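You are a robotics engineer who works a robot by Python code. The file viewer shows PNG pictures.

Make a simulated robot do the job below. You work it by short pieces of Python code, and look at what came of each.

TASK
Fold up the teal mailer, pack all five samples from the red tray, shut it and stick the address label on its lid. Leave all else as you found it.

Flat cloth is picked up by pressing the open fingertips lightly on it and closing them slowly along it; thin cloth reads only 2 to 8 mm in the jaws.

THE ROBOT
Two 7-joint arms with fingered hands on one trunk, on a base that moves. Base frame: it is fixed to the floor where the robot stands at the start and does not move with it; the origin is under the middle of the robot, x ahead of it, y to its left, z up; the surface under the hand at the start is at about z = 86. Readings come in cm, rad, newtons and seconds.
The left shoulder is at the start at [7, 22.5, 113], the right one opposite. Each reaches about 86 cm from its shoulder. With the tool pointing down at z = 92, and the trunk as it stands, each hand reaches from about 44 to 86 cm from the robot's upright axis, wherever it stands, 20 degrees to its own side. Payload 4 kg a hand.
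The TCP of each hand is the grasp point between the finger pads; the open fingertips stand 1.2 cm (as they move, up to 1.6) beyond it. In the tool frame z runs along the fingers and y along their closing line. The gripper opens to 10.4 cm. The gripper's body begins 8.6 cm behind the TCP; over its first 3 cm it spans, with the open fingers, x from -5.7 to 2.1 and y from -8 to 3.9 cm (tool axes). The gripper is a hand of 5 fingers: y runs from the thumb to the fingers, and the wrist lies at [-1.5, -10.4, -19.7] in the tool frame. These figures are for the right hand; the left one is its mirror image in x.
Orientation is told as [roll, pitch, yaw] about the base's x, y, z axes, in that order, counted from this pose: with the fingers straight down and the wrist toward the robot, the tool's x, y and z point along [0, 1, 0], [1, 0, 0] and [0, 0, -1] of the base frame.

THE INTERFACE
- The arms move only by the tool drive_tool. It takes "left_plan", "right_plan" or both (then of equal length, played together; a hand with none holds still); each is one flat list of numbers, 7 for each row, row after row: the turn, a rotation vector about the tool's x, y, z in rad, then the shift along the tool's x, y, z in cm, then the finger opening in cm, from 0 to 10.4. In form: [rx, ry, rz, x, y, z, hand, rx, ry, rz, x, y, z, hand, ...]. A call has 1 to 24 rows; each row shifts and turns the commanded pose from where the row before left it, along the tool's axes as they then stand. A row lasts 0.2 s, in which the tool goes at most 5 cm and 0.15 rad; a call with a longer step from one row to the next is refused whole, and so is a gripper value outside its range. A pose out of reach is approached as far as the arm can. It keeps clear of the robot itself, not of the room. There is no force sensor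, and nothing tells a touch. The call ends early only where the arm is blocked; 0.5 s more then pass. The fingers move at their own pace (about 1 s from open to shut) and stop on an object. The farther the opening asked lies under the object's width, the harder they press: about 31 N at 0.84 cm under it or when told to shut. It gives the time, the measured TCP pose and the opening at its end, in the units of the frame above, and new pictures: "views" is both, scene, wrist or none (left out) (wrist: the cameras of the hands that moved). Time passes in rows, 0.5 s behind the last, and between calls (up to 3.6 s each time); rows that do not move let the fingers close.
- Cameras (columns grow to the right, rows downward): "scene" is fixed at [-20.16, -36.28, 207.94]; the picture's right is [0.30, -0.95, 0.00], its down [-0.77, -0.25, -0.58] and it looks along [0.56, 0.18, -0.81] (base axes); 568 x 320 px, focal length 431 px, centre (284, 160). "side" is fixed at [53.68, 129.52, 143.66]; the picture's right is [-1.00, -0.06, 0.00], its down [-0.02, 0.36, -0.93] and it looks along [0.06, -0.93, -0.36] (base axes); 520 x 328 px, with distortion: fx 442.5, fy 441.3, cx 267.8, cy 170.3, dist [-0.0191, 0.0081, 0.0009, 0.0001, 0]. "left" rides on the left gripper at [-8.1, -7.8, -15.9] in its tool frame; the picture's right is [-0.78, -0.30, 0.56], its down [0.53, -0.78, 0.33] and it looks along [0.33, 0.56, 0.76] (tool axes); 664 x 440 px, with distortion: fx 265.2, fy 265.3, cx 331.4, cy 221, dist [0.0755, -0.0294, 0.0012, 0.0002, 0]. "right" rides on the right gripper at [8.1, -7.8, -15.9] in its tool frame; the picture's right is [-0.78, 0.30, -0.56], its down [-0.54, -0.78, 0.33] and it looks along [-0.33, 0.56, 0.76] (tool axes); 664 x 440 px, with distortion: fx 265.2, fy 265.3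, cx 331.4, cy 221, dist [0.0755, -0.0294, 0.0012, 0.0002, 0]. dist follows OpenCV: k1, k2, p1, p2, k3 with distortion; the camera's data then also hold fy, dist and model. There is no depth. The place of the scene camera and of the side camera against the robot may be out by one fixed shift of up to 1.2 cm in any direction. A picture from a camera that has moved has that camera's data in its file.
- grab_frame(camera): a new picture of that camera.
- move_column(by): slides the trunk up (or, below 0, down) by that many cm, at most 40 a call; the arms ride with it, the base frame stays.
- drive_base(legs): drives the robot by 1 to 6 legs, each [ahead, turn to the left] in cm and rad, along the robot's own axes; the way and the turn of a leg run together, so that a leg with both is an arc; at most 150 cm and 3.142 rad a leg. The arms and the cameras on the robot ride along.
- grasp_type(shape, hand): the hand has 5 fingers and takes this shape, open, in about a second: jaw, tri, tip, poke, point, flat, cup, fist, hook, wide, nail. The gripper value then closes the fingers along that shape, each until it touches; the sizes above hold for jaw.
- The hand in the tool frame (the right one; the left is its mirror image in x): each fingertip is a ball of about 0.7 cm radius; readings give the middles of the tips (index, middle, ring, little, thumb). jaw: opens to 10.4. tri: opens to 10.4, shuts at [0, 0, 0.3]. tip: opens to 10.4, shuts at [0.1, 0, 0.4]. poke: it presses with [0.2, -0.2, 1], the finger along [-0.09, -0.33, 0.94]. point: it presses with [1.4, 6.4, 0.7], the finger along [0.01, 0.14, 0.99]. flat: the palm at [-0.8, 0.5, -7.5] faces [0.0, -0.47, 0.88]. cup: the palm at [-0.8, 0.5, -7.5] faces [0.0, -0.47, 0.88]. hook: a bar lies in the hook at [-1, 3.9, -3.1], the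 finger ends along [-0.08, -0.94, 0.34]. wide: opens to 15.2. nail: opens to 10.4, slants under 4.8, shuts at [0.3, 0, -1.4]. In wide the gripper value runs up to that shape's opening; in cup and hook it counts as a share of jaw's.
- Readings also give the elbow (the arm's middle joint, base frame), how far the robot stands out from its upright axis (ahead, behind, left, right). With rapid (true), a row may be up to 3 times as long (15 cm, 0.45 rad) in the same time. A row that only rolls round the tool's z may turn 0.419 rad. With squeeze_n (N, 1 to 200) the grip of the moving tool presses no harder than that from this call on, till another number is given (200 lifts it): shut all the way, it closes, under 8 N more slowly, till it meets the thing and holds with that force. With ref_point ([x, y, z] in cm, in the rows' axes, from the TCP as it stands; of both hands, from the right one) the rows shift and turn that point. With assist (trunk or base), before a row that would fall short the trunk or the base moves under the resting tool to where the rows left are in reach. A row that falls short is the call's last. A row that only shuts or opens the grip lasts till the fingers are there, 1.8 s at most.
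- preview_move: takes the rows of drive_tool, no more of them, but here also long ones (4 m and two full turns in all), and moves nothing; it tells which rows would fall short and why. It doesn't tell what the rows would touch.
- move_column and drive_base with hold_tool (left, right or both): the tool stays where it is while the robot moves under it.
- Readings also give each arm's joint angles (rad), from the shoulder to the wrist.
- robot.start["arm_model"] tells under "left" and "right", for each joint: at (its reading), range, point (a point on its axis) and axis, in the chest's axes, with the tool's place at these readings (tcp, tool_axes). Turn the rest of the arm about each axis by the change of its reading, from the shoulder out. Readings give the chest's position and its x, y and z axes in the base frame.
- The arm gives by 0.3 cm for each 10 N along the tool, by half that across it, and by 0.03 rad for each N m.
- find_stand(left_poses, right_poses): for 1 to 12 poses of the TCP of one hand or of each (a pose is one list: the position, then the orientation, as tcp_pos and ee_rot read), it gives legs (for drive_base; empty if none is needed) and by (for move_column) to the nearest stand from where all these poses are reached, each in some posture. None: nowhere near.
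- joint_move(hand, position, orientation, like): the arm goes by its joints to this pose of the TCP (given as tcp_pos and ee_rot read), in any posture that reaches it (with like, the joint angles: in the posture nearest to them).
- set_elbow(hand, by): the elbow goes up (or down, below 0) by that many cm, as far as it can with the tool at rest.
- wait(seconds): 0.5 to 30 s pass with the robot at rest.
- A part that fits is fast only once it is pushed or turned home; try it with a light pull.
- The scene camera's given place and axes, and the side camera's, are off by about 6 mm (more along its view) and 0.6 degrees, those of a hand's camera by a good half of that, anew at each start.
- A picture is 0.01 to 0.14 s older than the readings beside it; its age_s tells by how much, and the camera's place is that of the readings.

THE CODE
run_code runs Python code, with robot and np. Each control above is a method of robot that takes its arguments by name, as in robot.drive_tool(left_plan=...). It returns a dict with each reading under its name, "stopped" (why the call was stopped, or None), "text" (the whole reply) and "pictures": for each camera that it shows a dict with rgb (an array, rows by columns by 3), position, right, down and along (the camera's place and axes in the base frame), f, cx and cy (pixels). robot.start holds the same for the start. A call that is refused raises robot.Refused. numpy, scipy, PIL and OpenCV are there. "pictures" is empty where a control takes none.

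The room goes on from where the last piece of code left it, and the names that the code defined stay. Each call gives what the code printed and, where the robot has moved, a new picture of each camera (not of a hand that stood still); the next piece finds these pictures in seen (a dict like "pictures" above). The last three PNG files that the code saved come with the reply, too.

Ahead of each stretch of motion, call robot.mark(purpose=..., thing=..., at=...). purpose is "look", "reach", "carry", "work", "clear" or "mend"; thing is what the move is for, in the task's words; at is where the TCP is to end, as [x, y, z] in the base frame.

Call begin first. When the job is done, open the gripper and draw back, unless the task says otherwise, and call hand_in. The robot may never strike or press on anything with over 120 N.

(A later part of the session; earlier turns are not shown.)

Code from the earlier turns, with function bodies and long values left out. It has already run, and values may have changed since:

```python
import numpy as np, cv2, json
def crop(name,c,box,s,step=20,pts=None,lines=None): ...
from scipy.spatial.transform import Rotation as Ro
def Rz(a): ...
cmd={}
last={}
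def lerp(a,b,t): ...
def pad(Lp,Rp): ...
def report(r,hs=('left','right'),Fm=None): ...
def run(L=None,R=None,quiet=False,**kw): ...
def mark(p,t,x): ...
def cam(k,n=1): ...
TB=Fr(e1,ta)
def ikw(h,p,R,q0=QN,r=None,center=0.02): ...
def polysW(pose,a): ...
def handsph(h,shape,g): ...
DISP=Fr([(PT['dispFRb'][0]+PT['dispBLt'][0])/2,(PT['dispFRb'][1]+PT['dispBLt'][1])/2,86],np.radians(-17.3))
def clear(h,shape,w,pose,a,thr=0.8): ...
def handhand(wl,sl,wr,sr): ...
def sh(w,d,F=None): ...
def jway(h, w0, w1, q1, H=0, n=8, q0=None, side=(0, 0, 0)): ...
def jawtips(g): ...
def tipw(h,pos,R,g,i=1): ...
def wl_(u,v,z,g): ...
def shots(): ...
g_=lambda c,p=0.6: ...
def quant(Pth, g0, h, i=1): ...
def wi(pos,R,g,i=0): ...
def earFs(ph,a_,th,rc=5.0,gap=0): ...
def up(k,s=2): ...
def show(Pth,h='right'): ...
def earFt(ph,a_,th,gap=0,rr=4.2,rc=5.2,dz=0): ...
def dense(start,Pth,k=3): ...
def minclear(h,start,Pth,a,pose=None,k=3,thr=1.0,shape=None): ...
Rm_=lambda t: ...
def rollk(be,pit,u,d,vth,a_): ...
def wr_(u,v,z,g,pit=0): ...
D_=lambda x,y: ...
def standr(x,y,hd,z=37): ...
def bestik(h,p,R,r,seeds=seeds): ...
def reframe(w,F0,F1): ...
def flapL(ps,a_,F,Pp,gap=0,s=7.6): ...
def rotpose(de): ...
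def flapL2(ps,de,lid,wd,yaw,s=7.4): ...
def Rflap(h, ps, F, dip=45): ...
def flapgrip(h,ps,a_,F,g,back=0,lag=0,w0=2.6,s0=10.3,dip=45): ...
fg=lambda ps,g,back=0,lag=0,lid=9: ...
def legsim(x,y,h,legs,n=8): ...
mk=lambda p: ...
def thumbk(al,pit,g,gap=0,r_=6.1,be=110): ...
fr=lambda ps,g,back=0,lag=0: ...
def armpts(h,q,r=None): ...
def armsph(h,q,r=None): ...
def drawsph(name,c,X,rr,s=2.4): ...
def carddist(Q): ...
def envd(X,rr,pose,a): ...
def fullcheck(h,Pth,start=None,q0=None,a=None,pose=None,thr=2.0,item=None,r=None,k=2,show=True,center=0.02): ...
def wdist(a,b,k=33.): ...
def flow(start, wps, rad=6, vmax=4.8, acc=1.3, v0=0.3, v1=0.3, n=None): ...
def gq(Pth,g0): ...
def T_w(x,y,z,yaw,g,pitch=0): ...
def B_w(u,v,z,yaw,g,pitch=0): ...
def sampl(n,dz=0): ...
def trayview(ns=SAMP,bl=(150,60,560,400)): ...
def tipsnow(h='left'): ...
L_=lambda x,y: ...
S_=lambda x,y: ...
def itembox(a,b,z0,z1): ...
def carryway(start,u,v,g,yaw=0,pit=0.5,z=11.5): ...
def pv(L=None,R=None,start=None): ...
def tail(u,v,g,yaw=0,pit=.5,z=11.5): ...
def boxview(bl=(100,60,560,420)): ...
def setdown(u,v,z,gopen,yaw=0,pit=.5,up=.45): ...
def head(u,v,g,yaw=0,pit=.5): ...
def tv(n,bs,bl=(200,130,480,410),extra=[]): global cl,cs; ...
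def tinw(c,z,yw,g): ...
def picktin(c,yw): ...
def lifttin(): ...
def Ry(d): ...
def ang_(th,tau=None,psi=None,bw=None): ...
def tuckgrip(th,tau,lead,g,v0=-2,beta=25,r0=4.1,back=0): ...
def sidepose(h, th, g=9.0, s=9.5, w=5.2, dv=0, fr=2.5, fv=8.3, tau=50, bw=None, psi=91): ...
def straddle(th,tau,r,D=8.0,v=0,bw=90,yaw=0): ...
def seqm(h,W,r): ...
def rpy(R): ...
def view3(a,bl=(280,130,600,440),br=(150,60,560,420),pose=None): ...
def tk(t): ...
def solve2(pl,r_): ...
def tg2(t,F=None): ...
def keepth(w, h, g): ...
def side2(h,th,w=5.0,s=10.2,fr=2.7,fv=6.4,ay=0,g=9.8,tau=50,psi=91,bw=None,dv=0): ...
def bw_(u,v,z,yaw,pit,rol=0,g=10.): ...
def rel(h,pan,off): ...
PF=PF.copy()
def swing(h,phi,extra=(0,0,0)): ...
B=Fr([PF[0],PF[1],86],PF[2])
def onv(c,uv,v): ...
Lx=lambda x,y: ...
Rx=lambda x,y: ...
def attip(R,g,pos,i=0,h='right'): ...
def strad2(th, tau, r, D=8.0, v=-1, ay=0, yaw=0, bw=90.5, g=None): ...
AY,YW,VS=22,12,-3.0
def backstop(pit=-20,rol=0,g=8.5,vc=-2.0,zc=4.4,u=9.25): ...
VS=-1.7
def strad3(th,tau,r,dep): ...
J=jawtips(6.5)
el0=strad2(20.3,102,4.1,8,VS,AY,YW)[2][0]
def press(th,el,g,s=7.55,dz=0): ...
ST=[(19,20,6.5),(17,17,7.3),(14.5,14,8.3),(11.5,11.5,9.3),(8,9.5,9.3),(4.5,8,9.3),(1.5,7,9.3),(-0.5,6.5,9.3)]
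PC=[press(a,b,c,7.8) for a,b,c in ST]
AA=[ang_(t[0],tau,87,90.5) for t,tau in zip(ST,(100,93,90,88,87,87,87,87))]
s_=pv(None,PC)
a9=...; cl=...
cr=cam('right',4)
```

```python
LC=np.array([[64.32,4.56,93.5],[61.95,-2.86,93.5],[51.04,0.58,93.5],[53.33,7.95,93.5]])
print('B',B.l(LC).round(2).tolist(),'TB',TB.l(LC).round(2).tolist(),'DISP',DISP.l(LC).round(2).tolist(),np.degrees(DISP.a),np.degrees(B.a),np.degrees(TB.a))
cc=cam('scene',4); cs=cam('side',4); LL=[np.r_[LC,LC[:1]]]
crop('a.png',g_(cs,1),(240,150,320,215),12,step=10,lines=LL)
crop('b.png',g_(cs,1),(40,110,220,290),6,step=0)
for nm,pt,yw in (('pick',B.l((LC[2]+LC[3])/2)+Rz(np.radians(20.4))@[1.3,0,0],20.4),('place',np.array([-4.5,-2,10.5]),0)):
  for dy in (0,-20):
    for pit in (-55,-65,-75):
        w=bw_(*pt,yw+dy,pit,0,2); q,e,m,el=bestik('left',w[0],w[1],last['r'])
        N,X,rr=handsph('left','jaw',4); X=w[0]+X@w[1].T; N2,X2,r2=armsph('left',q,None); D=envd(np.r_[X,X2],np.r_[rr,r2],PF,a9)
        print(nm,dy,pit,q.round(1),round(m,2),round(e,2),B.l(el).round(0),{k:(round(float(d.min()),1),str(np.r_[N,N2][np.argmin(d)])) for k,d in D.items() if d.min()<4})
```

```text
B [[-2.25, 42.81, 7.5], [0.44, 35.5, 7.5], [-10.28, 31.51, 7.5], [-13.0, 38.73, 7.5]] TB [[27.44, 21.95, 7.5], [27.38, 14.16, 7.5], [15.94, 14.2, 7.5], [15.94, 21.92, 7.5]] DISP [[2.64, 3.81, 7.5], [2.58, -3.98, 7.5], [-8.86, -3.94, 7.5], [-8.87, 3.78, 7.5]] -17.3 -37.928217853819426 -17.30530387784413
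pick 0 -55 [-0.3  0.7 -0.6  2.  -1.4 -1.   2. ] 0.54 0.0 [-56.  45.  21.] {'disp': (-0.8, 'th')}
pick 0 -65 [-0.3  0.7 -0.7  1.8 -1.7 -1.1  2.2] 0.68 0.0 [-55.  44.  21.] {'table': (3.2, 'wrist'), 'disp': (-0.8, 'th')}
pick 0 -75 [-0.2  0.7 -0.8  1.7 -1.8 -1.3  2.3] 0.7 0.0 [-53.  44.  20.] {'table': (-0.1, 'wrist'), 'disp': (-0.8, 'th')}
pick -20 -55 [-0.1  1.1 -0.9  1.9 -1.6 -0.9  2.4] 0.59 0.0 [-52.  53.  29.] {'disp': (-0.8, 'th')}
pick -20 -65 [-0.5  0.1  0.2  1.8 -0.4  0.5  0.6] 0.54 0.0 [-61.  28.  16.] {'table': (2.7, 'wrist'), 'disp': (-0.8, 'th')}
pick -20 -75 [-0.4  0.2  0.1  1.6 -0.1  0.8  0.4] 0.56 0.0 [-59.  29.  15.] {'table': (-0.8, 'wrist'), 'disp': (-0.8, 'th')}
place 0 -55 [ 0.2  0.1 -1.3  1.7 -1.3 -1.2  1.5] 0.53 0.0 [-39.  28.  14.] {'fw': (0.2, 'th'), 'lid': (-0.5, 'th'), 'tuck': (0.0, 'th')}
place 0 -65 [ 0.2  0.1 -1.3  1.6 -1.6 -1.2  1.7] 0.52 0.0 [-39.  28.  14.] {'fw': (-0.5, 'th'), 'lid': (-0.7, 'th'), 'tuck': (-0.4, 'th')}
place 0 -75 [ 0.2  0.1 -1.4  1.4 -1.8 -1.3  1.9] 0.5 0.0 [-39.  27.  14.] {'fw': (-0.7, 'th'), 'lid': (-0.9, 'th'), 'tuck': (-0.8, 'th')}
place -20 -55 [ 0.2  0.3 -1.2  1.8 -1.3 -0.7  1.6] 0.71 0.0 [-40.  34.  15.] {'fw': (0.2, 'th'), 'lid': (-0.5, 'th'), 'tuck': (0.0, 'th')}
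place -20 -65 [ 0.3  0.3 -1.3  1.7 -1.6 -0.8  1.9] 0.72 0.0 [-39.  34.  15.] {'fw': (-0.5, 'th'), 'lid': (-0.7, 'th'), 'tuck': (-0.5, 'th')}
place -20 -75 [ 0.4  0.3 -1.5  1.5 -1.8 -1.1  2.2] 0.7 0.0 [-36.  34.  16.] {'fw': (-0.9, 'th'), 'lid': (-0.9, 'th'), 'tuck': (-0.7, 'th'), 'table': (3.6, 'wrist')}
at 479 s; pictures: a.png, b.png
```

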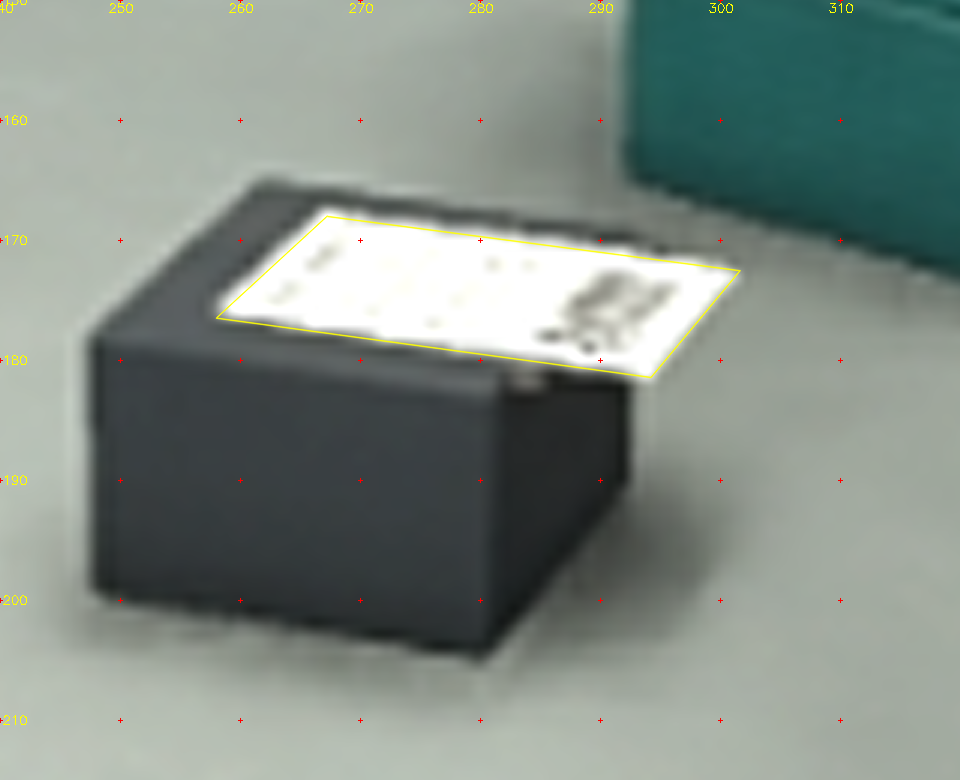

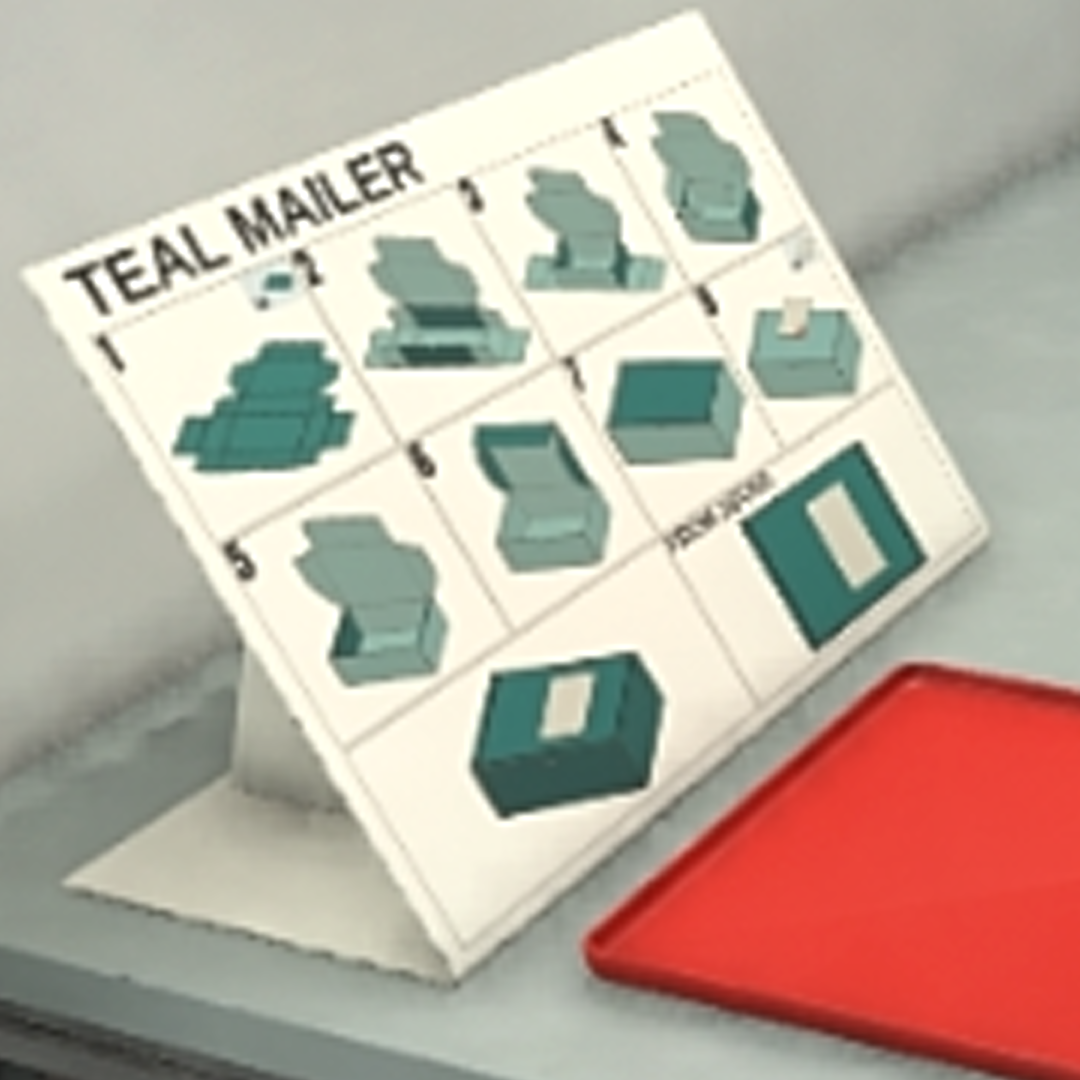

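```python
LY=20.55  # label axis yaw in B
fe=B.l((LC[2]+LC[3])/2); ax=Rz(np.radians(LY))@np.array([1,0,0.])
wPre=bw_(*(fe-ax*4.5+[0,0,1.0]),LY,-62,0,4.5)
l0=cmd['left']; la=sh(l0,(0.6,0.5,6.0))
qP=bestik('left',wPre[0],wPre[1],last['r'])[0]; print(qP.round(2))
opts={}
for nm,mid in (('slerp',None),('jway',1)):
    if mid is None:
        R1=lerp(la,wPre,0.35)[1]; R2=lerp(la,wPre,0.8)[1]
    else:
        W=jway('left',la,wPre,qP,n=20); R1=W[6][1]; R2=W[15][1]; print([B.l(w[0]).round(0).tolist() for w in W[::3]])
    lb=(B.w([1,14,19]),R1,8.); lc=(B.w([-16,28.5,15]),R2,5.5)
    PL=gq(flow(l0,[la,lb,lc,wPre],rad=[4,10,7],vmax=4.7),10.); opts[nm]=PL
    q=fullcheck('left',PL,a=a9,thr=3.5); print(pv(PL,None))
def rori(yaw,ay,el=0): return B.R@Ro.from_euler('ZYX',[yaw,-el,ay],degrees=True).as_matrix()@np.array([[0,1,0],[1,0,0],[0,0,-1.]])
wRd=(B.w([5.5,-8.5,15]),rori(50,12),0.)
r0=cmd['right']; r1=sh(r0,(0,0,-0.35)); r2=sh(r0,(0.5,-0.5,3.5))
PRr=gq(flow(r1,[r2,wRd],rad=3,vmax=3.5),r0[2]); q=fullcheck('right',PRr,start=r1,a=a9,thr=2); print(pv(None,[r1]+PRr))
```

```text
[-0.39  0.8  -0.74  1.99 -1.65 -1.24  2.08]
left rows 19 ikerr 0.00 margin (np.float64(0.13), 12.0) maxdq/row 1.08 q [-0.34  0.83 -0.82  1.99 -1.62 -1.3   2.07] elbow [-22.  45.  23.] {'bw': (0.2, 'th', -0.5), 'lid': (0.2, 'th', -0.5), 'dL': (3.1, 'th', 1.5), 'bL': (3.5, 'th', 1.5), 'iL': (3.5, 'th', 1.5)}
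OK
[[10.0, 2.0, 9.0], [10.0, 1.0, 3.0], [8.0, 4.0, -0.0], [5.0, 9.0, -2.0], [1.0, 16.0, -1.0], [-6.0, 24.0, 1.0], [-13.0, 31.0, 6.0]]
left rows 19 ikerr 0.00 margin (np.float64(0.16), 12.0) maxdq/row 0.73 q [-0.34  0.83 -0.82  1.99 -1.62 -1.3   2.07] elbow [-22.  45.  23.] {'bw': (0.2, 'th', -0.5), 'lid': (0.2, 'th', -0.5), 'dL': (3.0, 'th', 1.5), 'bL': (3.4, 'th', 1.5), 'iL': (3.4, 'th', 1.5)}
OK
right rows 10 ikerr 0.00 margin (np.float64(0.29), 1.0) maxdq/row 0.38 q [ 0.94  0.89 -1.06  1.7   1.42 -0.97 -0.03] elbow [-18. -51.  33.] {'fw': (1.2, 'th', 0.0), 'lid': (-0.2, 'ring', -0.5)}
OK
at 479 s; pictures: scene, side
```

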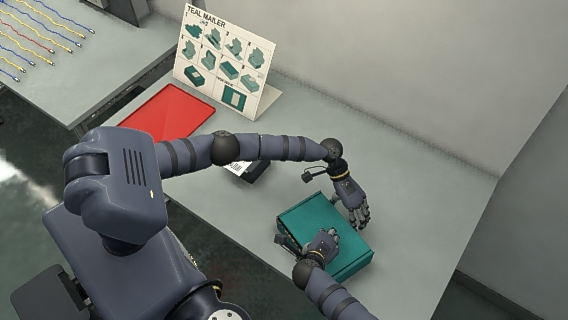

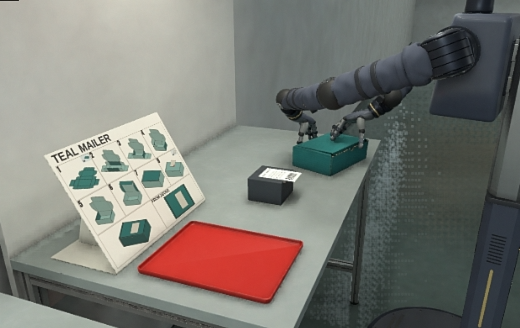

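```python
def qtrace(h,P,start=None,q0=None,center=0.005):
    q=np.array(last['r'][h+'_joint angles']) if q0 is None else q0; Q=[q]
    for w in dense(start or cmd[h],P,2): q=ikw(h,w[0],w[1],q0=q,center=center)[0]; Q.append(q)
    return np.array(Q)[::2]
W=jway('left',la,wPre,qP,n=20)
for nm,(i1,i2,p1,p2) in {'a':(6,15,[1,14,19],[-16,28.5,15]),'b':(8,16,[4,16,16],[-14,29,13.5]),'c':(9,17,[3,17,15],[-14,28,12])}.items():
    PL=gq(flow(l0,[la,(B.w(p1),W[i1][1],8.),(B.w(p2),W[i2][1],5.5),wPre],rad=[4,10,7],vmax=4.7),10.); opts[nm]=PL
    q=fullcheck('left',PL,a=a9,thr=3.5,center=0.005); Q=qtrace('left',PL); print(np.abs(np.diff(Q,axis=0)).max(1).round(2))
    if nm=='b': print(Q.round(1)); print([handhand(a,'jaw',b,'jaw') for a,b in zip(*pad(PL,PRr))])
```

```text
left rows 19 ikerr 0.00 margin (np.float64(0.16), 12.0) maxdq/row 0.74 q [-0.38  0.81 -0.76  1.99 -1.64 -1.26  2.08] elbow [-23.  44.  23.] {'bw': (0.2, 'th', -0.5), 'lid': (0.2, 'th', -0.5), 'dL': (3.0, 'th', 1.5), 'bL': (3.4, 'th', 1.5), 'iL': (3.4, 'th', 1.5)}
[0.05 0.07 0.24 0.31 0.24 0.2  0.25 0.61 0.46 0.19 0.17 0.16 0.19 0.26 0.63 0.46 0.28 0.13 0.04]
left rows 19 ikerr 0.00 margin (np.float64(0.26), 13.0) maxdq/row 0.86 q [-0.38  0.8  -0.75  1.99 -1.65 -1.25  2.08] elbow [-23.  44.  23.] {'bw': (0.2, 'th', -0.5), 'lid': (0.2, 'th', -0.5), 'dL': (2.9, 'th', 3.0), 'bL': (3.0, 'th', 3.5), 'iL': (3.0, 'th', 3.5), 'sL': (3.0, 'th', 4.0)}
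[0.05 0.07 0.22 0.25 0.2  0.16 0.19 0.5  0.51 0.24 0.16 0.16 0.16 0.2  0.57 0.46 0.32 0.17 0.06]
[[ 1.1 -0.  -1.3  0.6 -1.3  1.1  1.9]
 [ 1.2 -0.  -1.4  0.6 -1.3  1.1  1.9]
 [ 1.2  0.  -1.4  0.7 -1.3  1.1  1.9]
 [ 1.2  0.1 -1.4  0.9 -1.3  1.   2.1]
 [ 1.2  0.3 -1.4  1.1 -1.3  0.9  2.2]
 [ 1.1  0.5 -1.4  1.3 -1.4  0.7  2.3]
 [ 1.1  0.6 -1.4  1.5 -1.5  0.6  2.5]
 [ 1.   0.7 -1.4  1.6 -1.6  0.4  2.6]
 [ 0.6  0.7 -0.9  1.8 -2.   0.6  2.7]
 [ 0.3  0.4 -0.3  1.9 -2.1  0.8  2.5]
 [ 0.1  0.2 -0.1  2.  -2.2  0.9  2.4]
 [-0.1  0.1 -0.   2.1 -2.3  0.8  2.3]
 [-0.3  0.   0.1  2.2 -2.3  0.7  2.3]
 [-0.4  0.   0.1  2.2 -2.2  0.5  2.2]
 [-0.6  0.   0.1  2.3 -2.   0.3  2. ]
 [-0.6  0.4 -0.1  2.2 -1.6 -0.2  1.8]
 [-0.6  0.6 -0.4  2.2 -1.7 -0.7  2. ]
 [-0.5  0.8 -0.6  2.1 -1.7 -1.   2. ]
 [-0.4  0.8 -0.7  2.  -1.7 -1.2  2.1]
 [-0.4  0.8 -0.8  2.  -1.6 -1.3  2.1]]
['palm/mid 7.0', 'idxP/mid 6.8', 'idx/mid 5.6', 'idx/mid 5.0', 'idx/idx 5.9', 'idx/idx 7.6', 'idx/idx 10.0', 'idx/idx 13.1', 'idx/idx 16.2', 'idx/idx 19.5', 'idx/idx 22.6', 'idx/idx 26.0', 'idx/idx 29.5', 'idx/idx 33.2', 'idx/idx 36.7', 'idx/idx 39.8', 'cam/cam 41.9', 'cam/idx 42.0', 'cam/idx 42.0']
left rows 19 ikerr 0.00 margin (np.float64(0.29), 6.5) maxdq/row 0.70 q [-0.38  0.8  -0.75  1.99 -1.65 -1.25  2.08] elbow [-23.  44.  23.] {'bw': (0.2, 'th', -0.5), 'lid': (0.2, 'th', -0.5), 'dL': (2.6, 'th', 3.5), 'bL': (2.6, 'th', 4.0), 'iL': (2.6, 'th', 4.0), 'sL': (2.6, 'th', 4.0)}
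[0.05 0.07 0.23 0.25 0.2  0.17 0.25 0.54 0.43 0.19 0.14 0.15 0.16 0.2  0.48 0.51 0.33 0.17 0.06]
at 479 s; pictures: none, as the robot has not moved
```

```python
l1=sh(l0,(0.45,0.1,0.3)); la=sh(l0,(0.8,0.6,6.0))
PL=[l1,l1]+gq(flow(l1,[la,(B.w([3.5,16,16.5]),W[8][1],8.),(B.w([-14.5,29,13.5]),W[16][1],5.5),wPre],rad=[4,10,7],vmax=4.7),10.)
PRr=[r1,r1]+gq(flow(r1,[r2,wRd],rad=3,vmax=3.5),r0[2])
s_=pv(PL,PRr); print(s_)
if s_=='OK':
    mark('work','mailer lid: press it shut',r1[0]); run(PL[:2],PRr[:2])
    mark('reach','address label',wPre[0]); r=run(PL[2:],PRr[2:])
    cl=cam('left',4); cr=cam('right',4)
    crop('a.png',g_(cl,.8),(160,60,560,380),3,step=20,lines=LL)
    crop('b.png',g_(cr,.8),(0,60,520,440),2.4,step=20,lines=polysW(PF,a9))
    cs=cam('side',4); crop('c.png',g_(cs),(280,100,390,185),10,step=10)
```

```text
OK
t 480.2
left tcp(B) [10.08  2.02  6.03] err [-0.08  0.1   0.02] rot err [ 0. -0. -0.] w 9.51 q [ 1.15 -0.04 -1.32  0.55 -1.3   1.1   1.83]
   tips(B) [[9.71, -3.22, 5.9], [11.37, -3.83, 6.05], [13.23, -3.58, 6.25], [14.7, -3.15, 8.05], [9.85, 7.74, 5.46]]
right tcp(B) [-5.48 -1.39  8.61] err [ 0.16 -0.06  0.3 ] rot err [ 0.   -0.01  0.01] w 9.45 q [ 1.22  0.88 -1.96  2.19  0.03 -0.9   2.  ]
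   tips(B) [[-0.47, 0.41, 9.14], [-0.1, -1.06, 8.48], [0.65, -2.69, 8.28], [0.54, -4.82, 9.28], [-10.78, -2.48, 7.67]]
t 485.0
left tcp(B) [-16.02  33.58   8.57] err [-0.17  0.04  0.07] rot err [ 0. -0.  0.] w 4.38 q [-0.69  0.22 -0.12  1.98 -2.28 -0.62  2.4 ]
   tips(B) [[-14.25, 33.64, 10.97], [-14.79, 35.31, 10.98], [-15.75, 36.65, 11.23], [-17.13, 37.7, 11.9], [-17.04, 33.24, 5.95]]
right tcp(B) [ 5.43 -8.61 14.99] err [-0.07 -0.11 -0.01] rot err [-0. -0. -0.] w 0.0 q [ 1.77  0.86 -2.22  1.71  1.97 -0.42 -0.14]
   tips(B) [[5.07, -7.84, 14.75], [6.27, -9.11, 14.4], [7.77, -10.04, 14.31], [9.24, -11.01, 15.24], [5.06, -9.03, 14.82]]
at 485 s; pictures: scene, right, left, side, a.png, b.png, c.png
```

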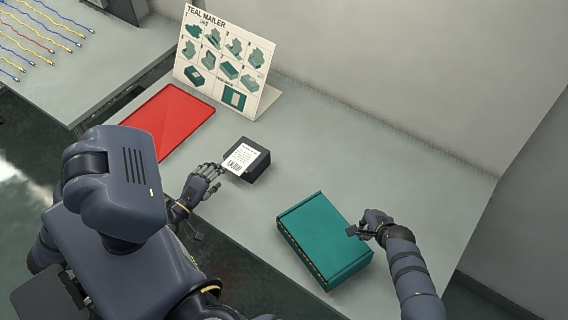

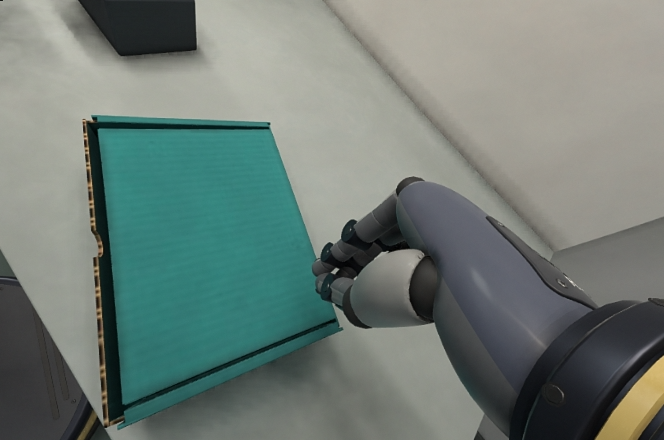

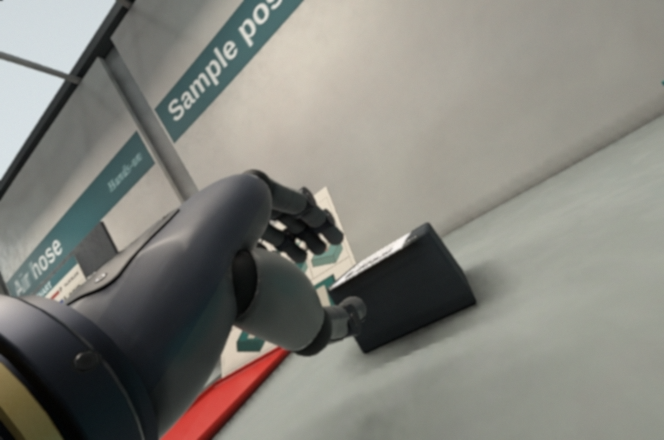

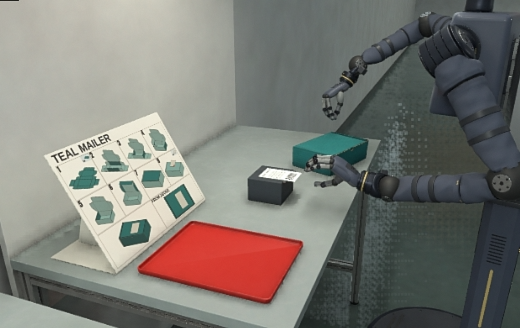

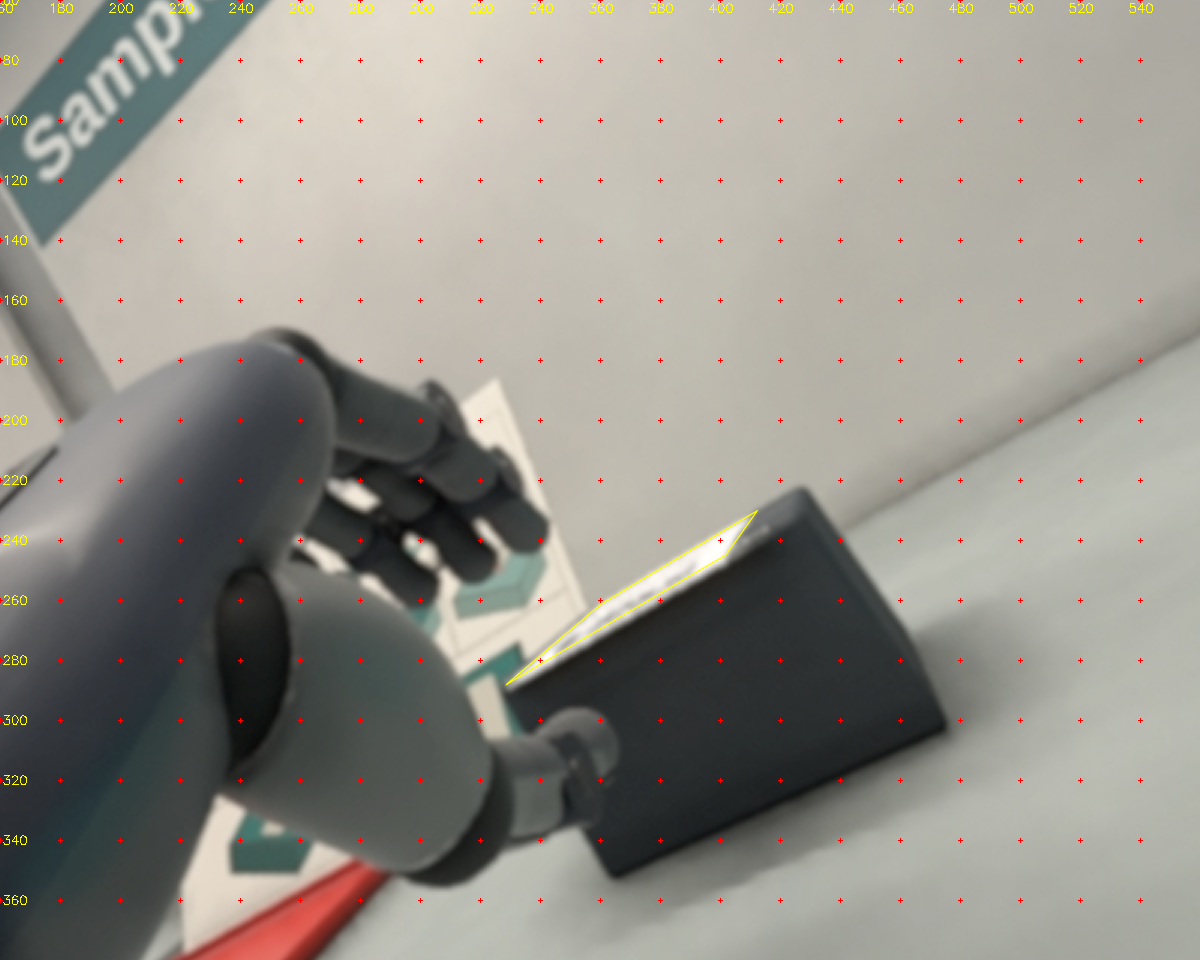

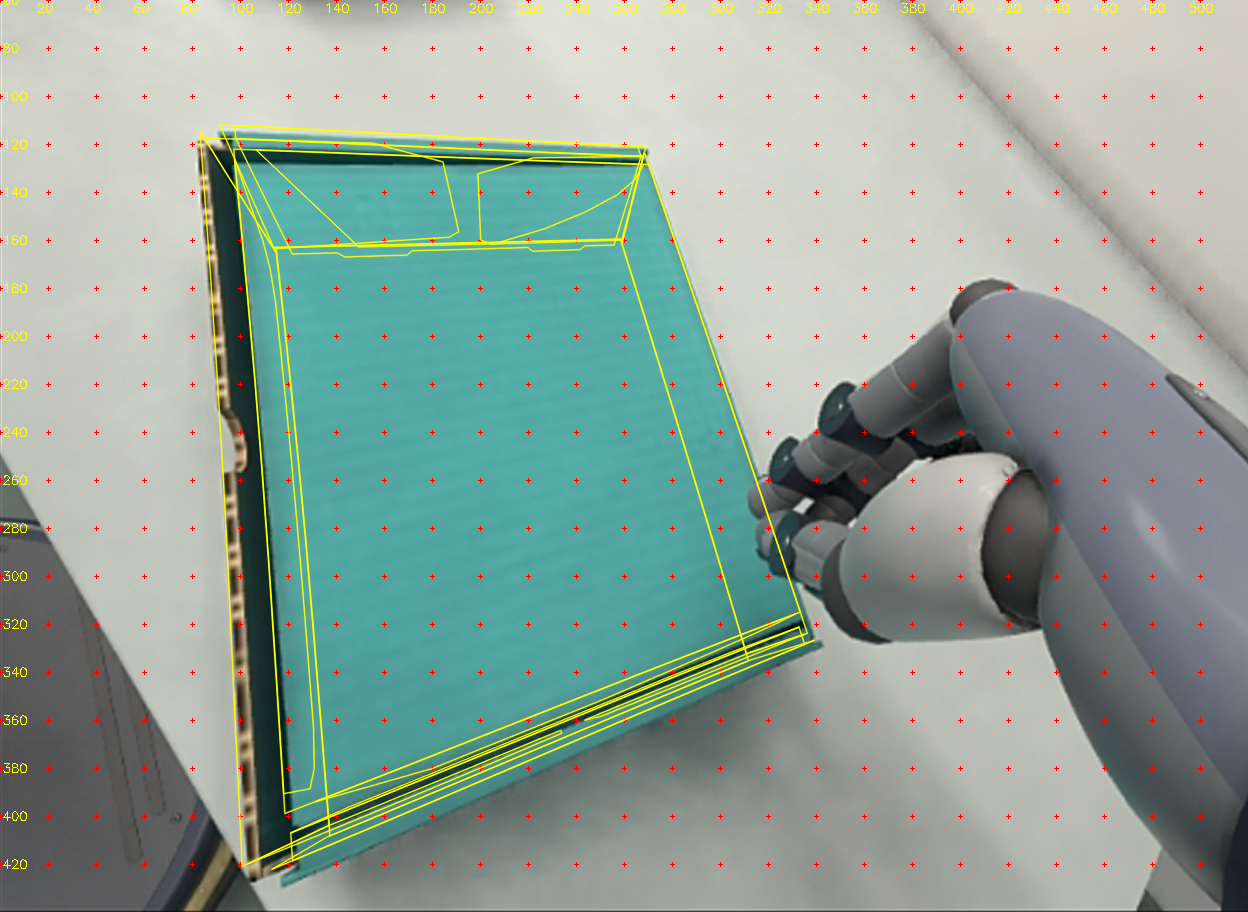

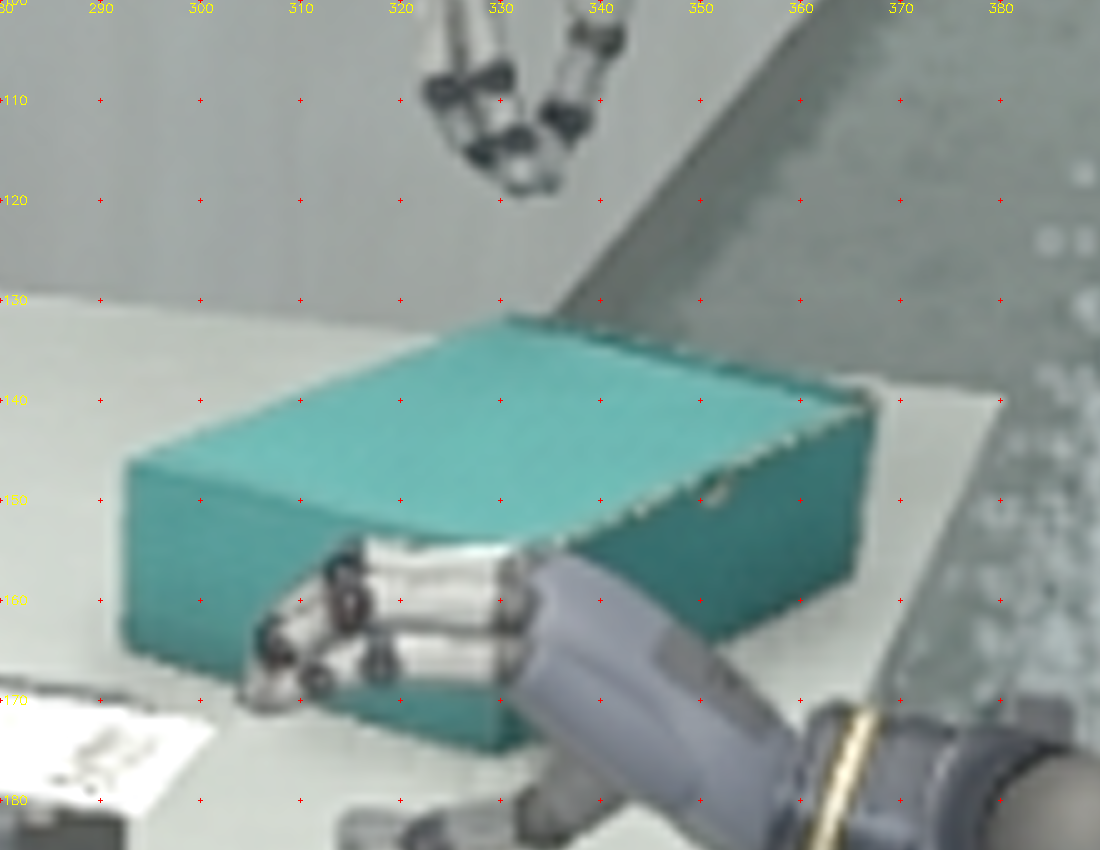

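```python
print('right tips tool',np.round(last['r']['right_fingertips'],2).tolist())
pp=fe+ax*1.35; pp[2]=7.8
wP=bw_(*pp,LY,-68,0,3.0)
PL=gq(flow(cmd['left'],[wP],vmax=2.5,acc=0.9),4.5)
q=fullcheck('left',PL,a=a9,thr=3,center=0.002); s_=pv(PL,None); print(s_)
if s_=='OK':
    mark('reach','address label',wP[0])
    r=run(PL+[(wP[0],wP[1],0.)],None,squeeze_n=20)
    print('tips tool',np.round(r['left_fingertips'],2).tolist())
    cl=cam('left',2); crop('a.png',g_(cl,.8),(240,140,520,380),4,step=20,lines=LL)
    cs=cam('side',4); crop('b.png',g_(cs,1),(240,140,340,215),10,step=10,lines=LL)
    cc=cam('scene',4); crop('c.png',g_(cc,1),(190,120,290,210),10,step=10,lines=LL)
```

```text
right tips tool [[0.71, 0.36, 0.4], [-1.06, 0.16, 0.38], [-2.79, 0.41, 0.11], [-4.31, 0.62, -1.17], [-0.02, -0.56, 0.17]]
left rows 5 ikerr 0.00 margin (np.float64(0.49), -0.5) maxdq/row 0.20 q [-0.29  0.68 -0.64  1.79 -1.77 -1.14  2.21] elbow [-22.  41.  20.] {'disp': (-0.8, 'th', 3.0), 'table': (2.5, 'wrist', 4.0)}
OK
t 487.9
left tcp(B) [-10.4   35.69   7.97] err [-0.03  0.09  0.17] rot err [ 0.   -0.01  0.01] w 0.0 q [-0.48  0.27 -0.16  1.78 -2.3  -0.72  2.48]
   tips(B) [[-9.54, 35.28, 8.23], [-10.32, 36.92, 8.39], [-11.21, 38.45, 8.27], [-12.91, 39.35, 8.73], [-10.34, 35.67, 7.44]]
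tips tool [[-0.69, 0.49, 0.52], [1.12, 0.58, 0.33], [2.87, 0.36, 0.1], [4.31, 0.32, -1.24], [-0.04, -0.47, 0.24]]
at 488 s; pictures: scene, left, side, a.png, b.png, c.png
```

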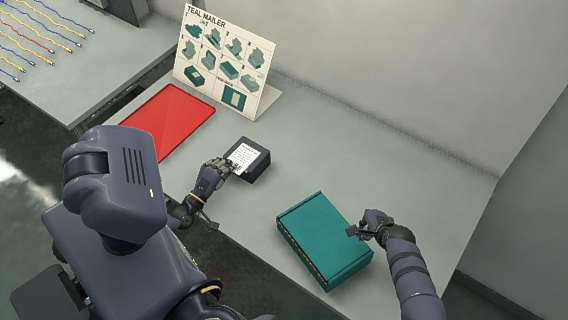

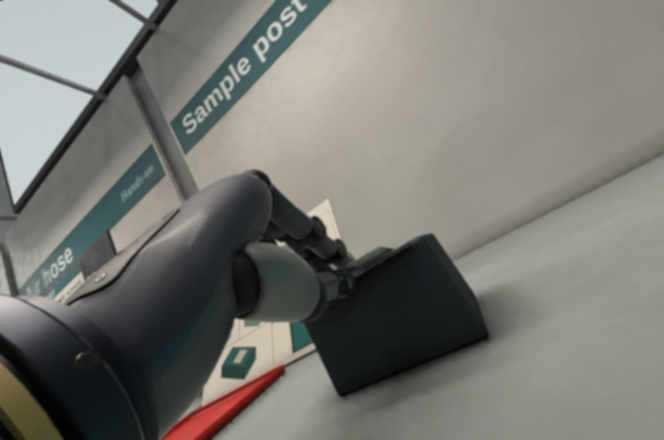

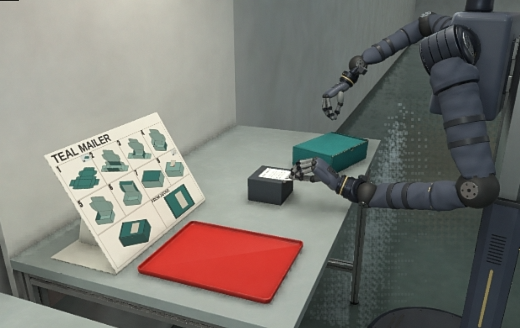

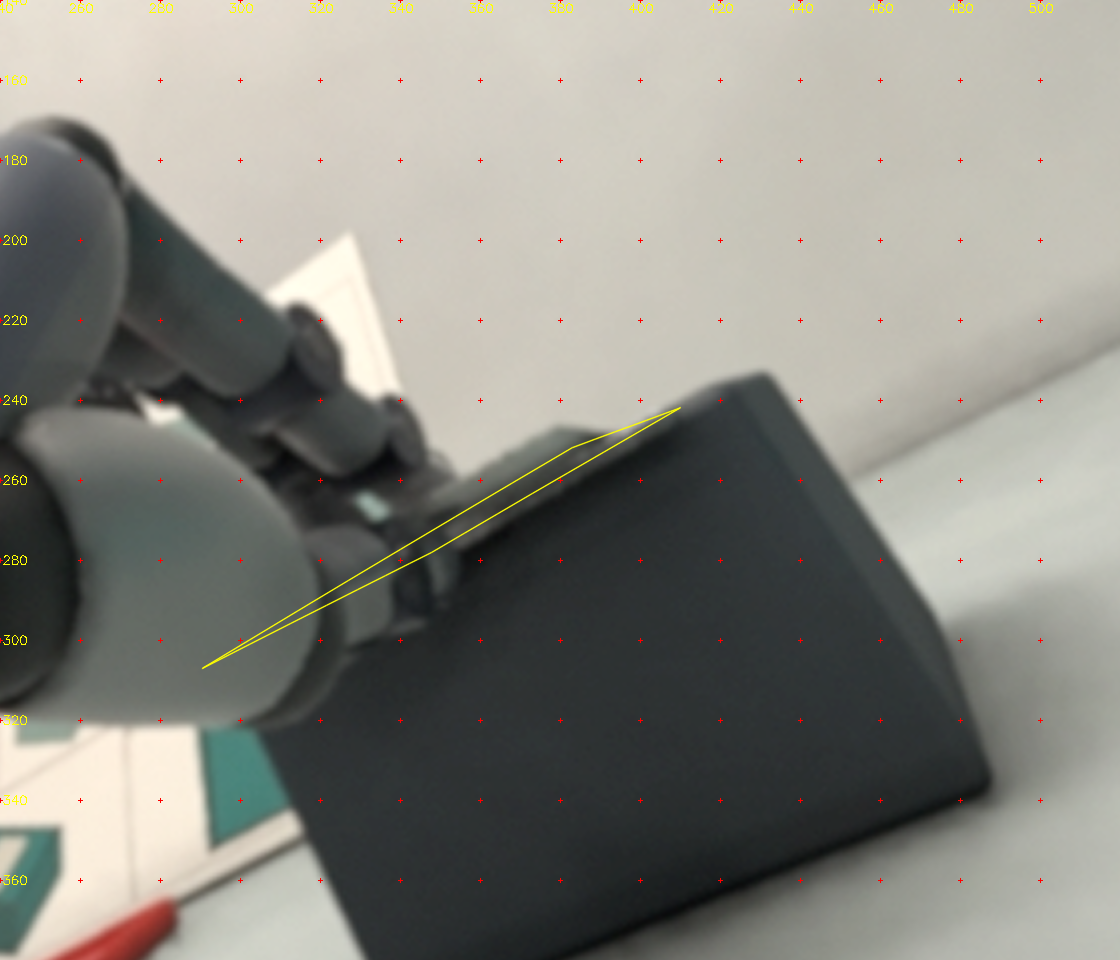

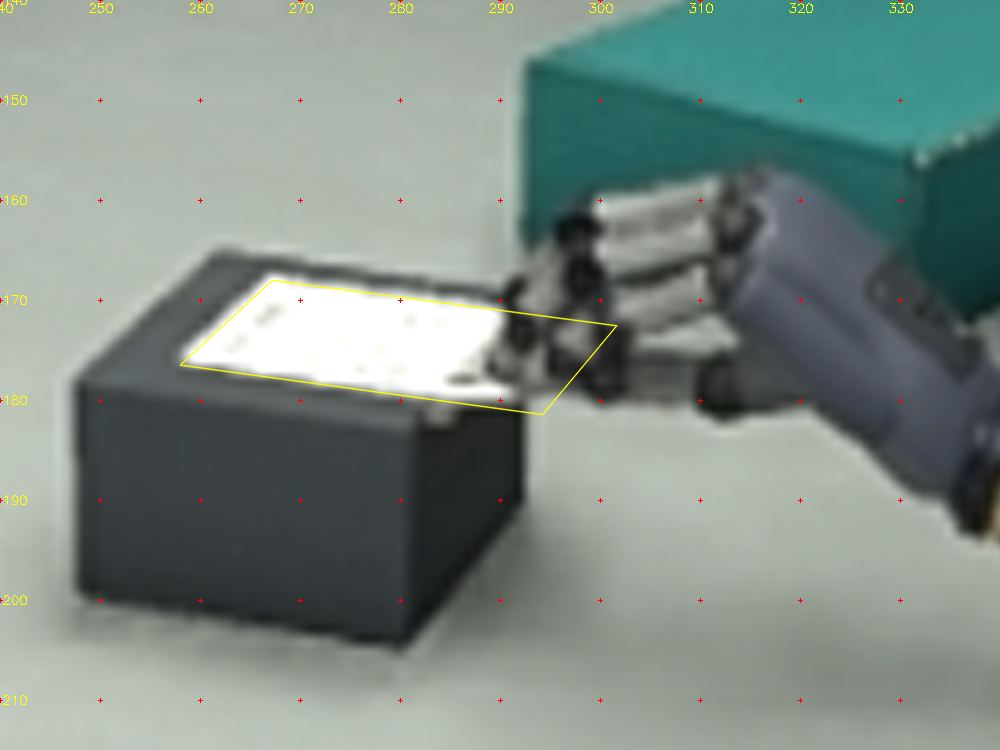

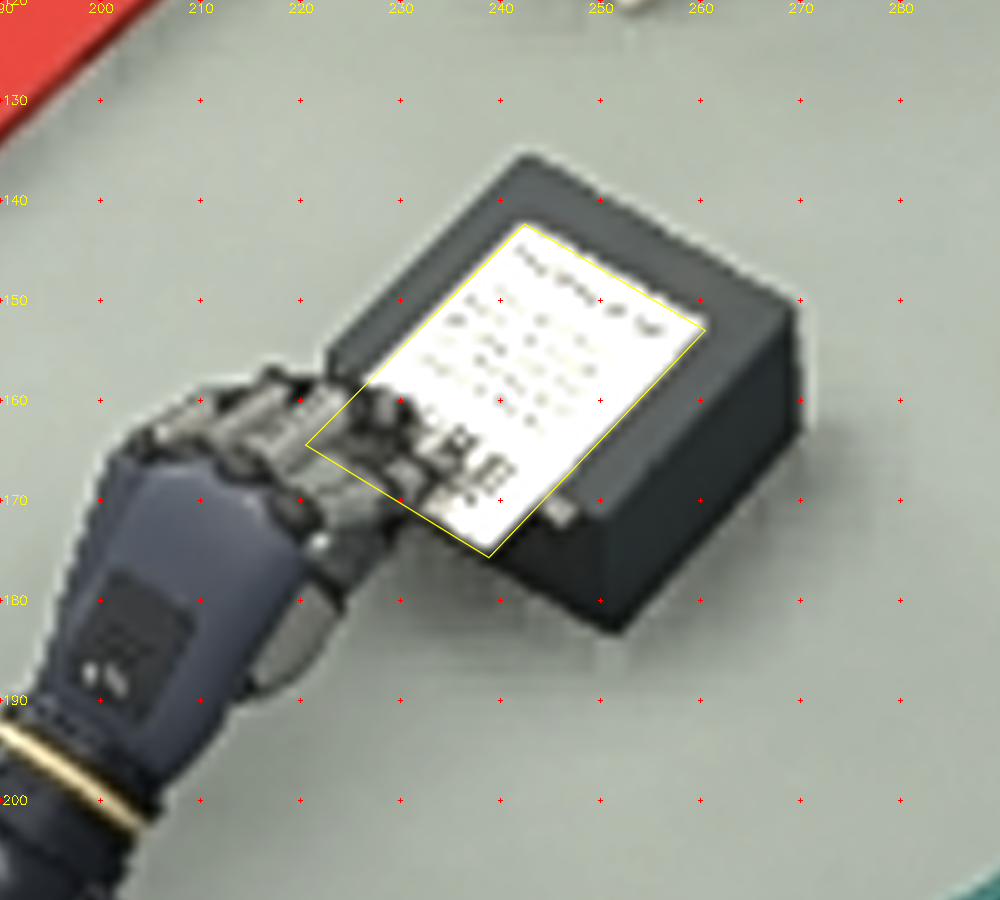

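```python
p1=sh(cmd['left'],-ax*1.2+[0,0,2.0]); p2=sh(cmd['left'],-ax*3.0+[0,-1.0,7.5])
PL=flow(cmd['left'],[p1,p2],rad=2,vmax=2.2,acc=0.5,v0=0.2)
mark('carry','address label',p2[0])
r=run(PL,None)
print('tips tool',np.round(r['left_fingertips'],2).tolist())
cl=cam('left',2); crop('a.png',g_(cl,.8),(240,140,520,380),4,step=20)
cs=cam('side',4); crop('b.png',g_(cs,1),(240,130,340,215),10,step=10,lines=LL)
cc=cam('scene',4); crop('c.png',g_(cc,1),(190,120,290,210),10,step=10,lines=LL)
```

```text
t 490.0
left tcp(B) [-13.32  33.57  15.27] err [-0.13  0.03 -0.03] rot err [ 0. -0.  0.] w 0.0 q [-0.64  0.23 -0.12  2.11 -2.19 -0.58  2.27]
   tips(B) [[-12.56, 33.14, 15.59], [-13.06, 34.68, 15.71], [-14.46, 36.09, 15.25], [-15.81, 37.22, 15.9], [-13.23, 33.57, 14.85]]
tips tool [[-0.67, 0.51, 0.4], [0.95, 0.64, 0.43], [2.76, -0.09, -0.16], [4.3, 0.19, -1.2], [-0.03, -0.36, 0.23]]
at 490 s; pictures: scene, left, side, a.png, b.png, c.png
```

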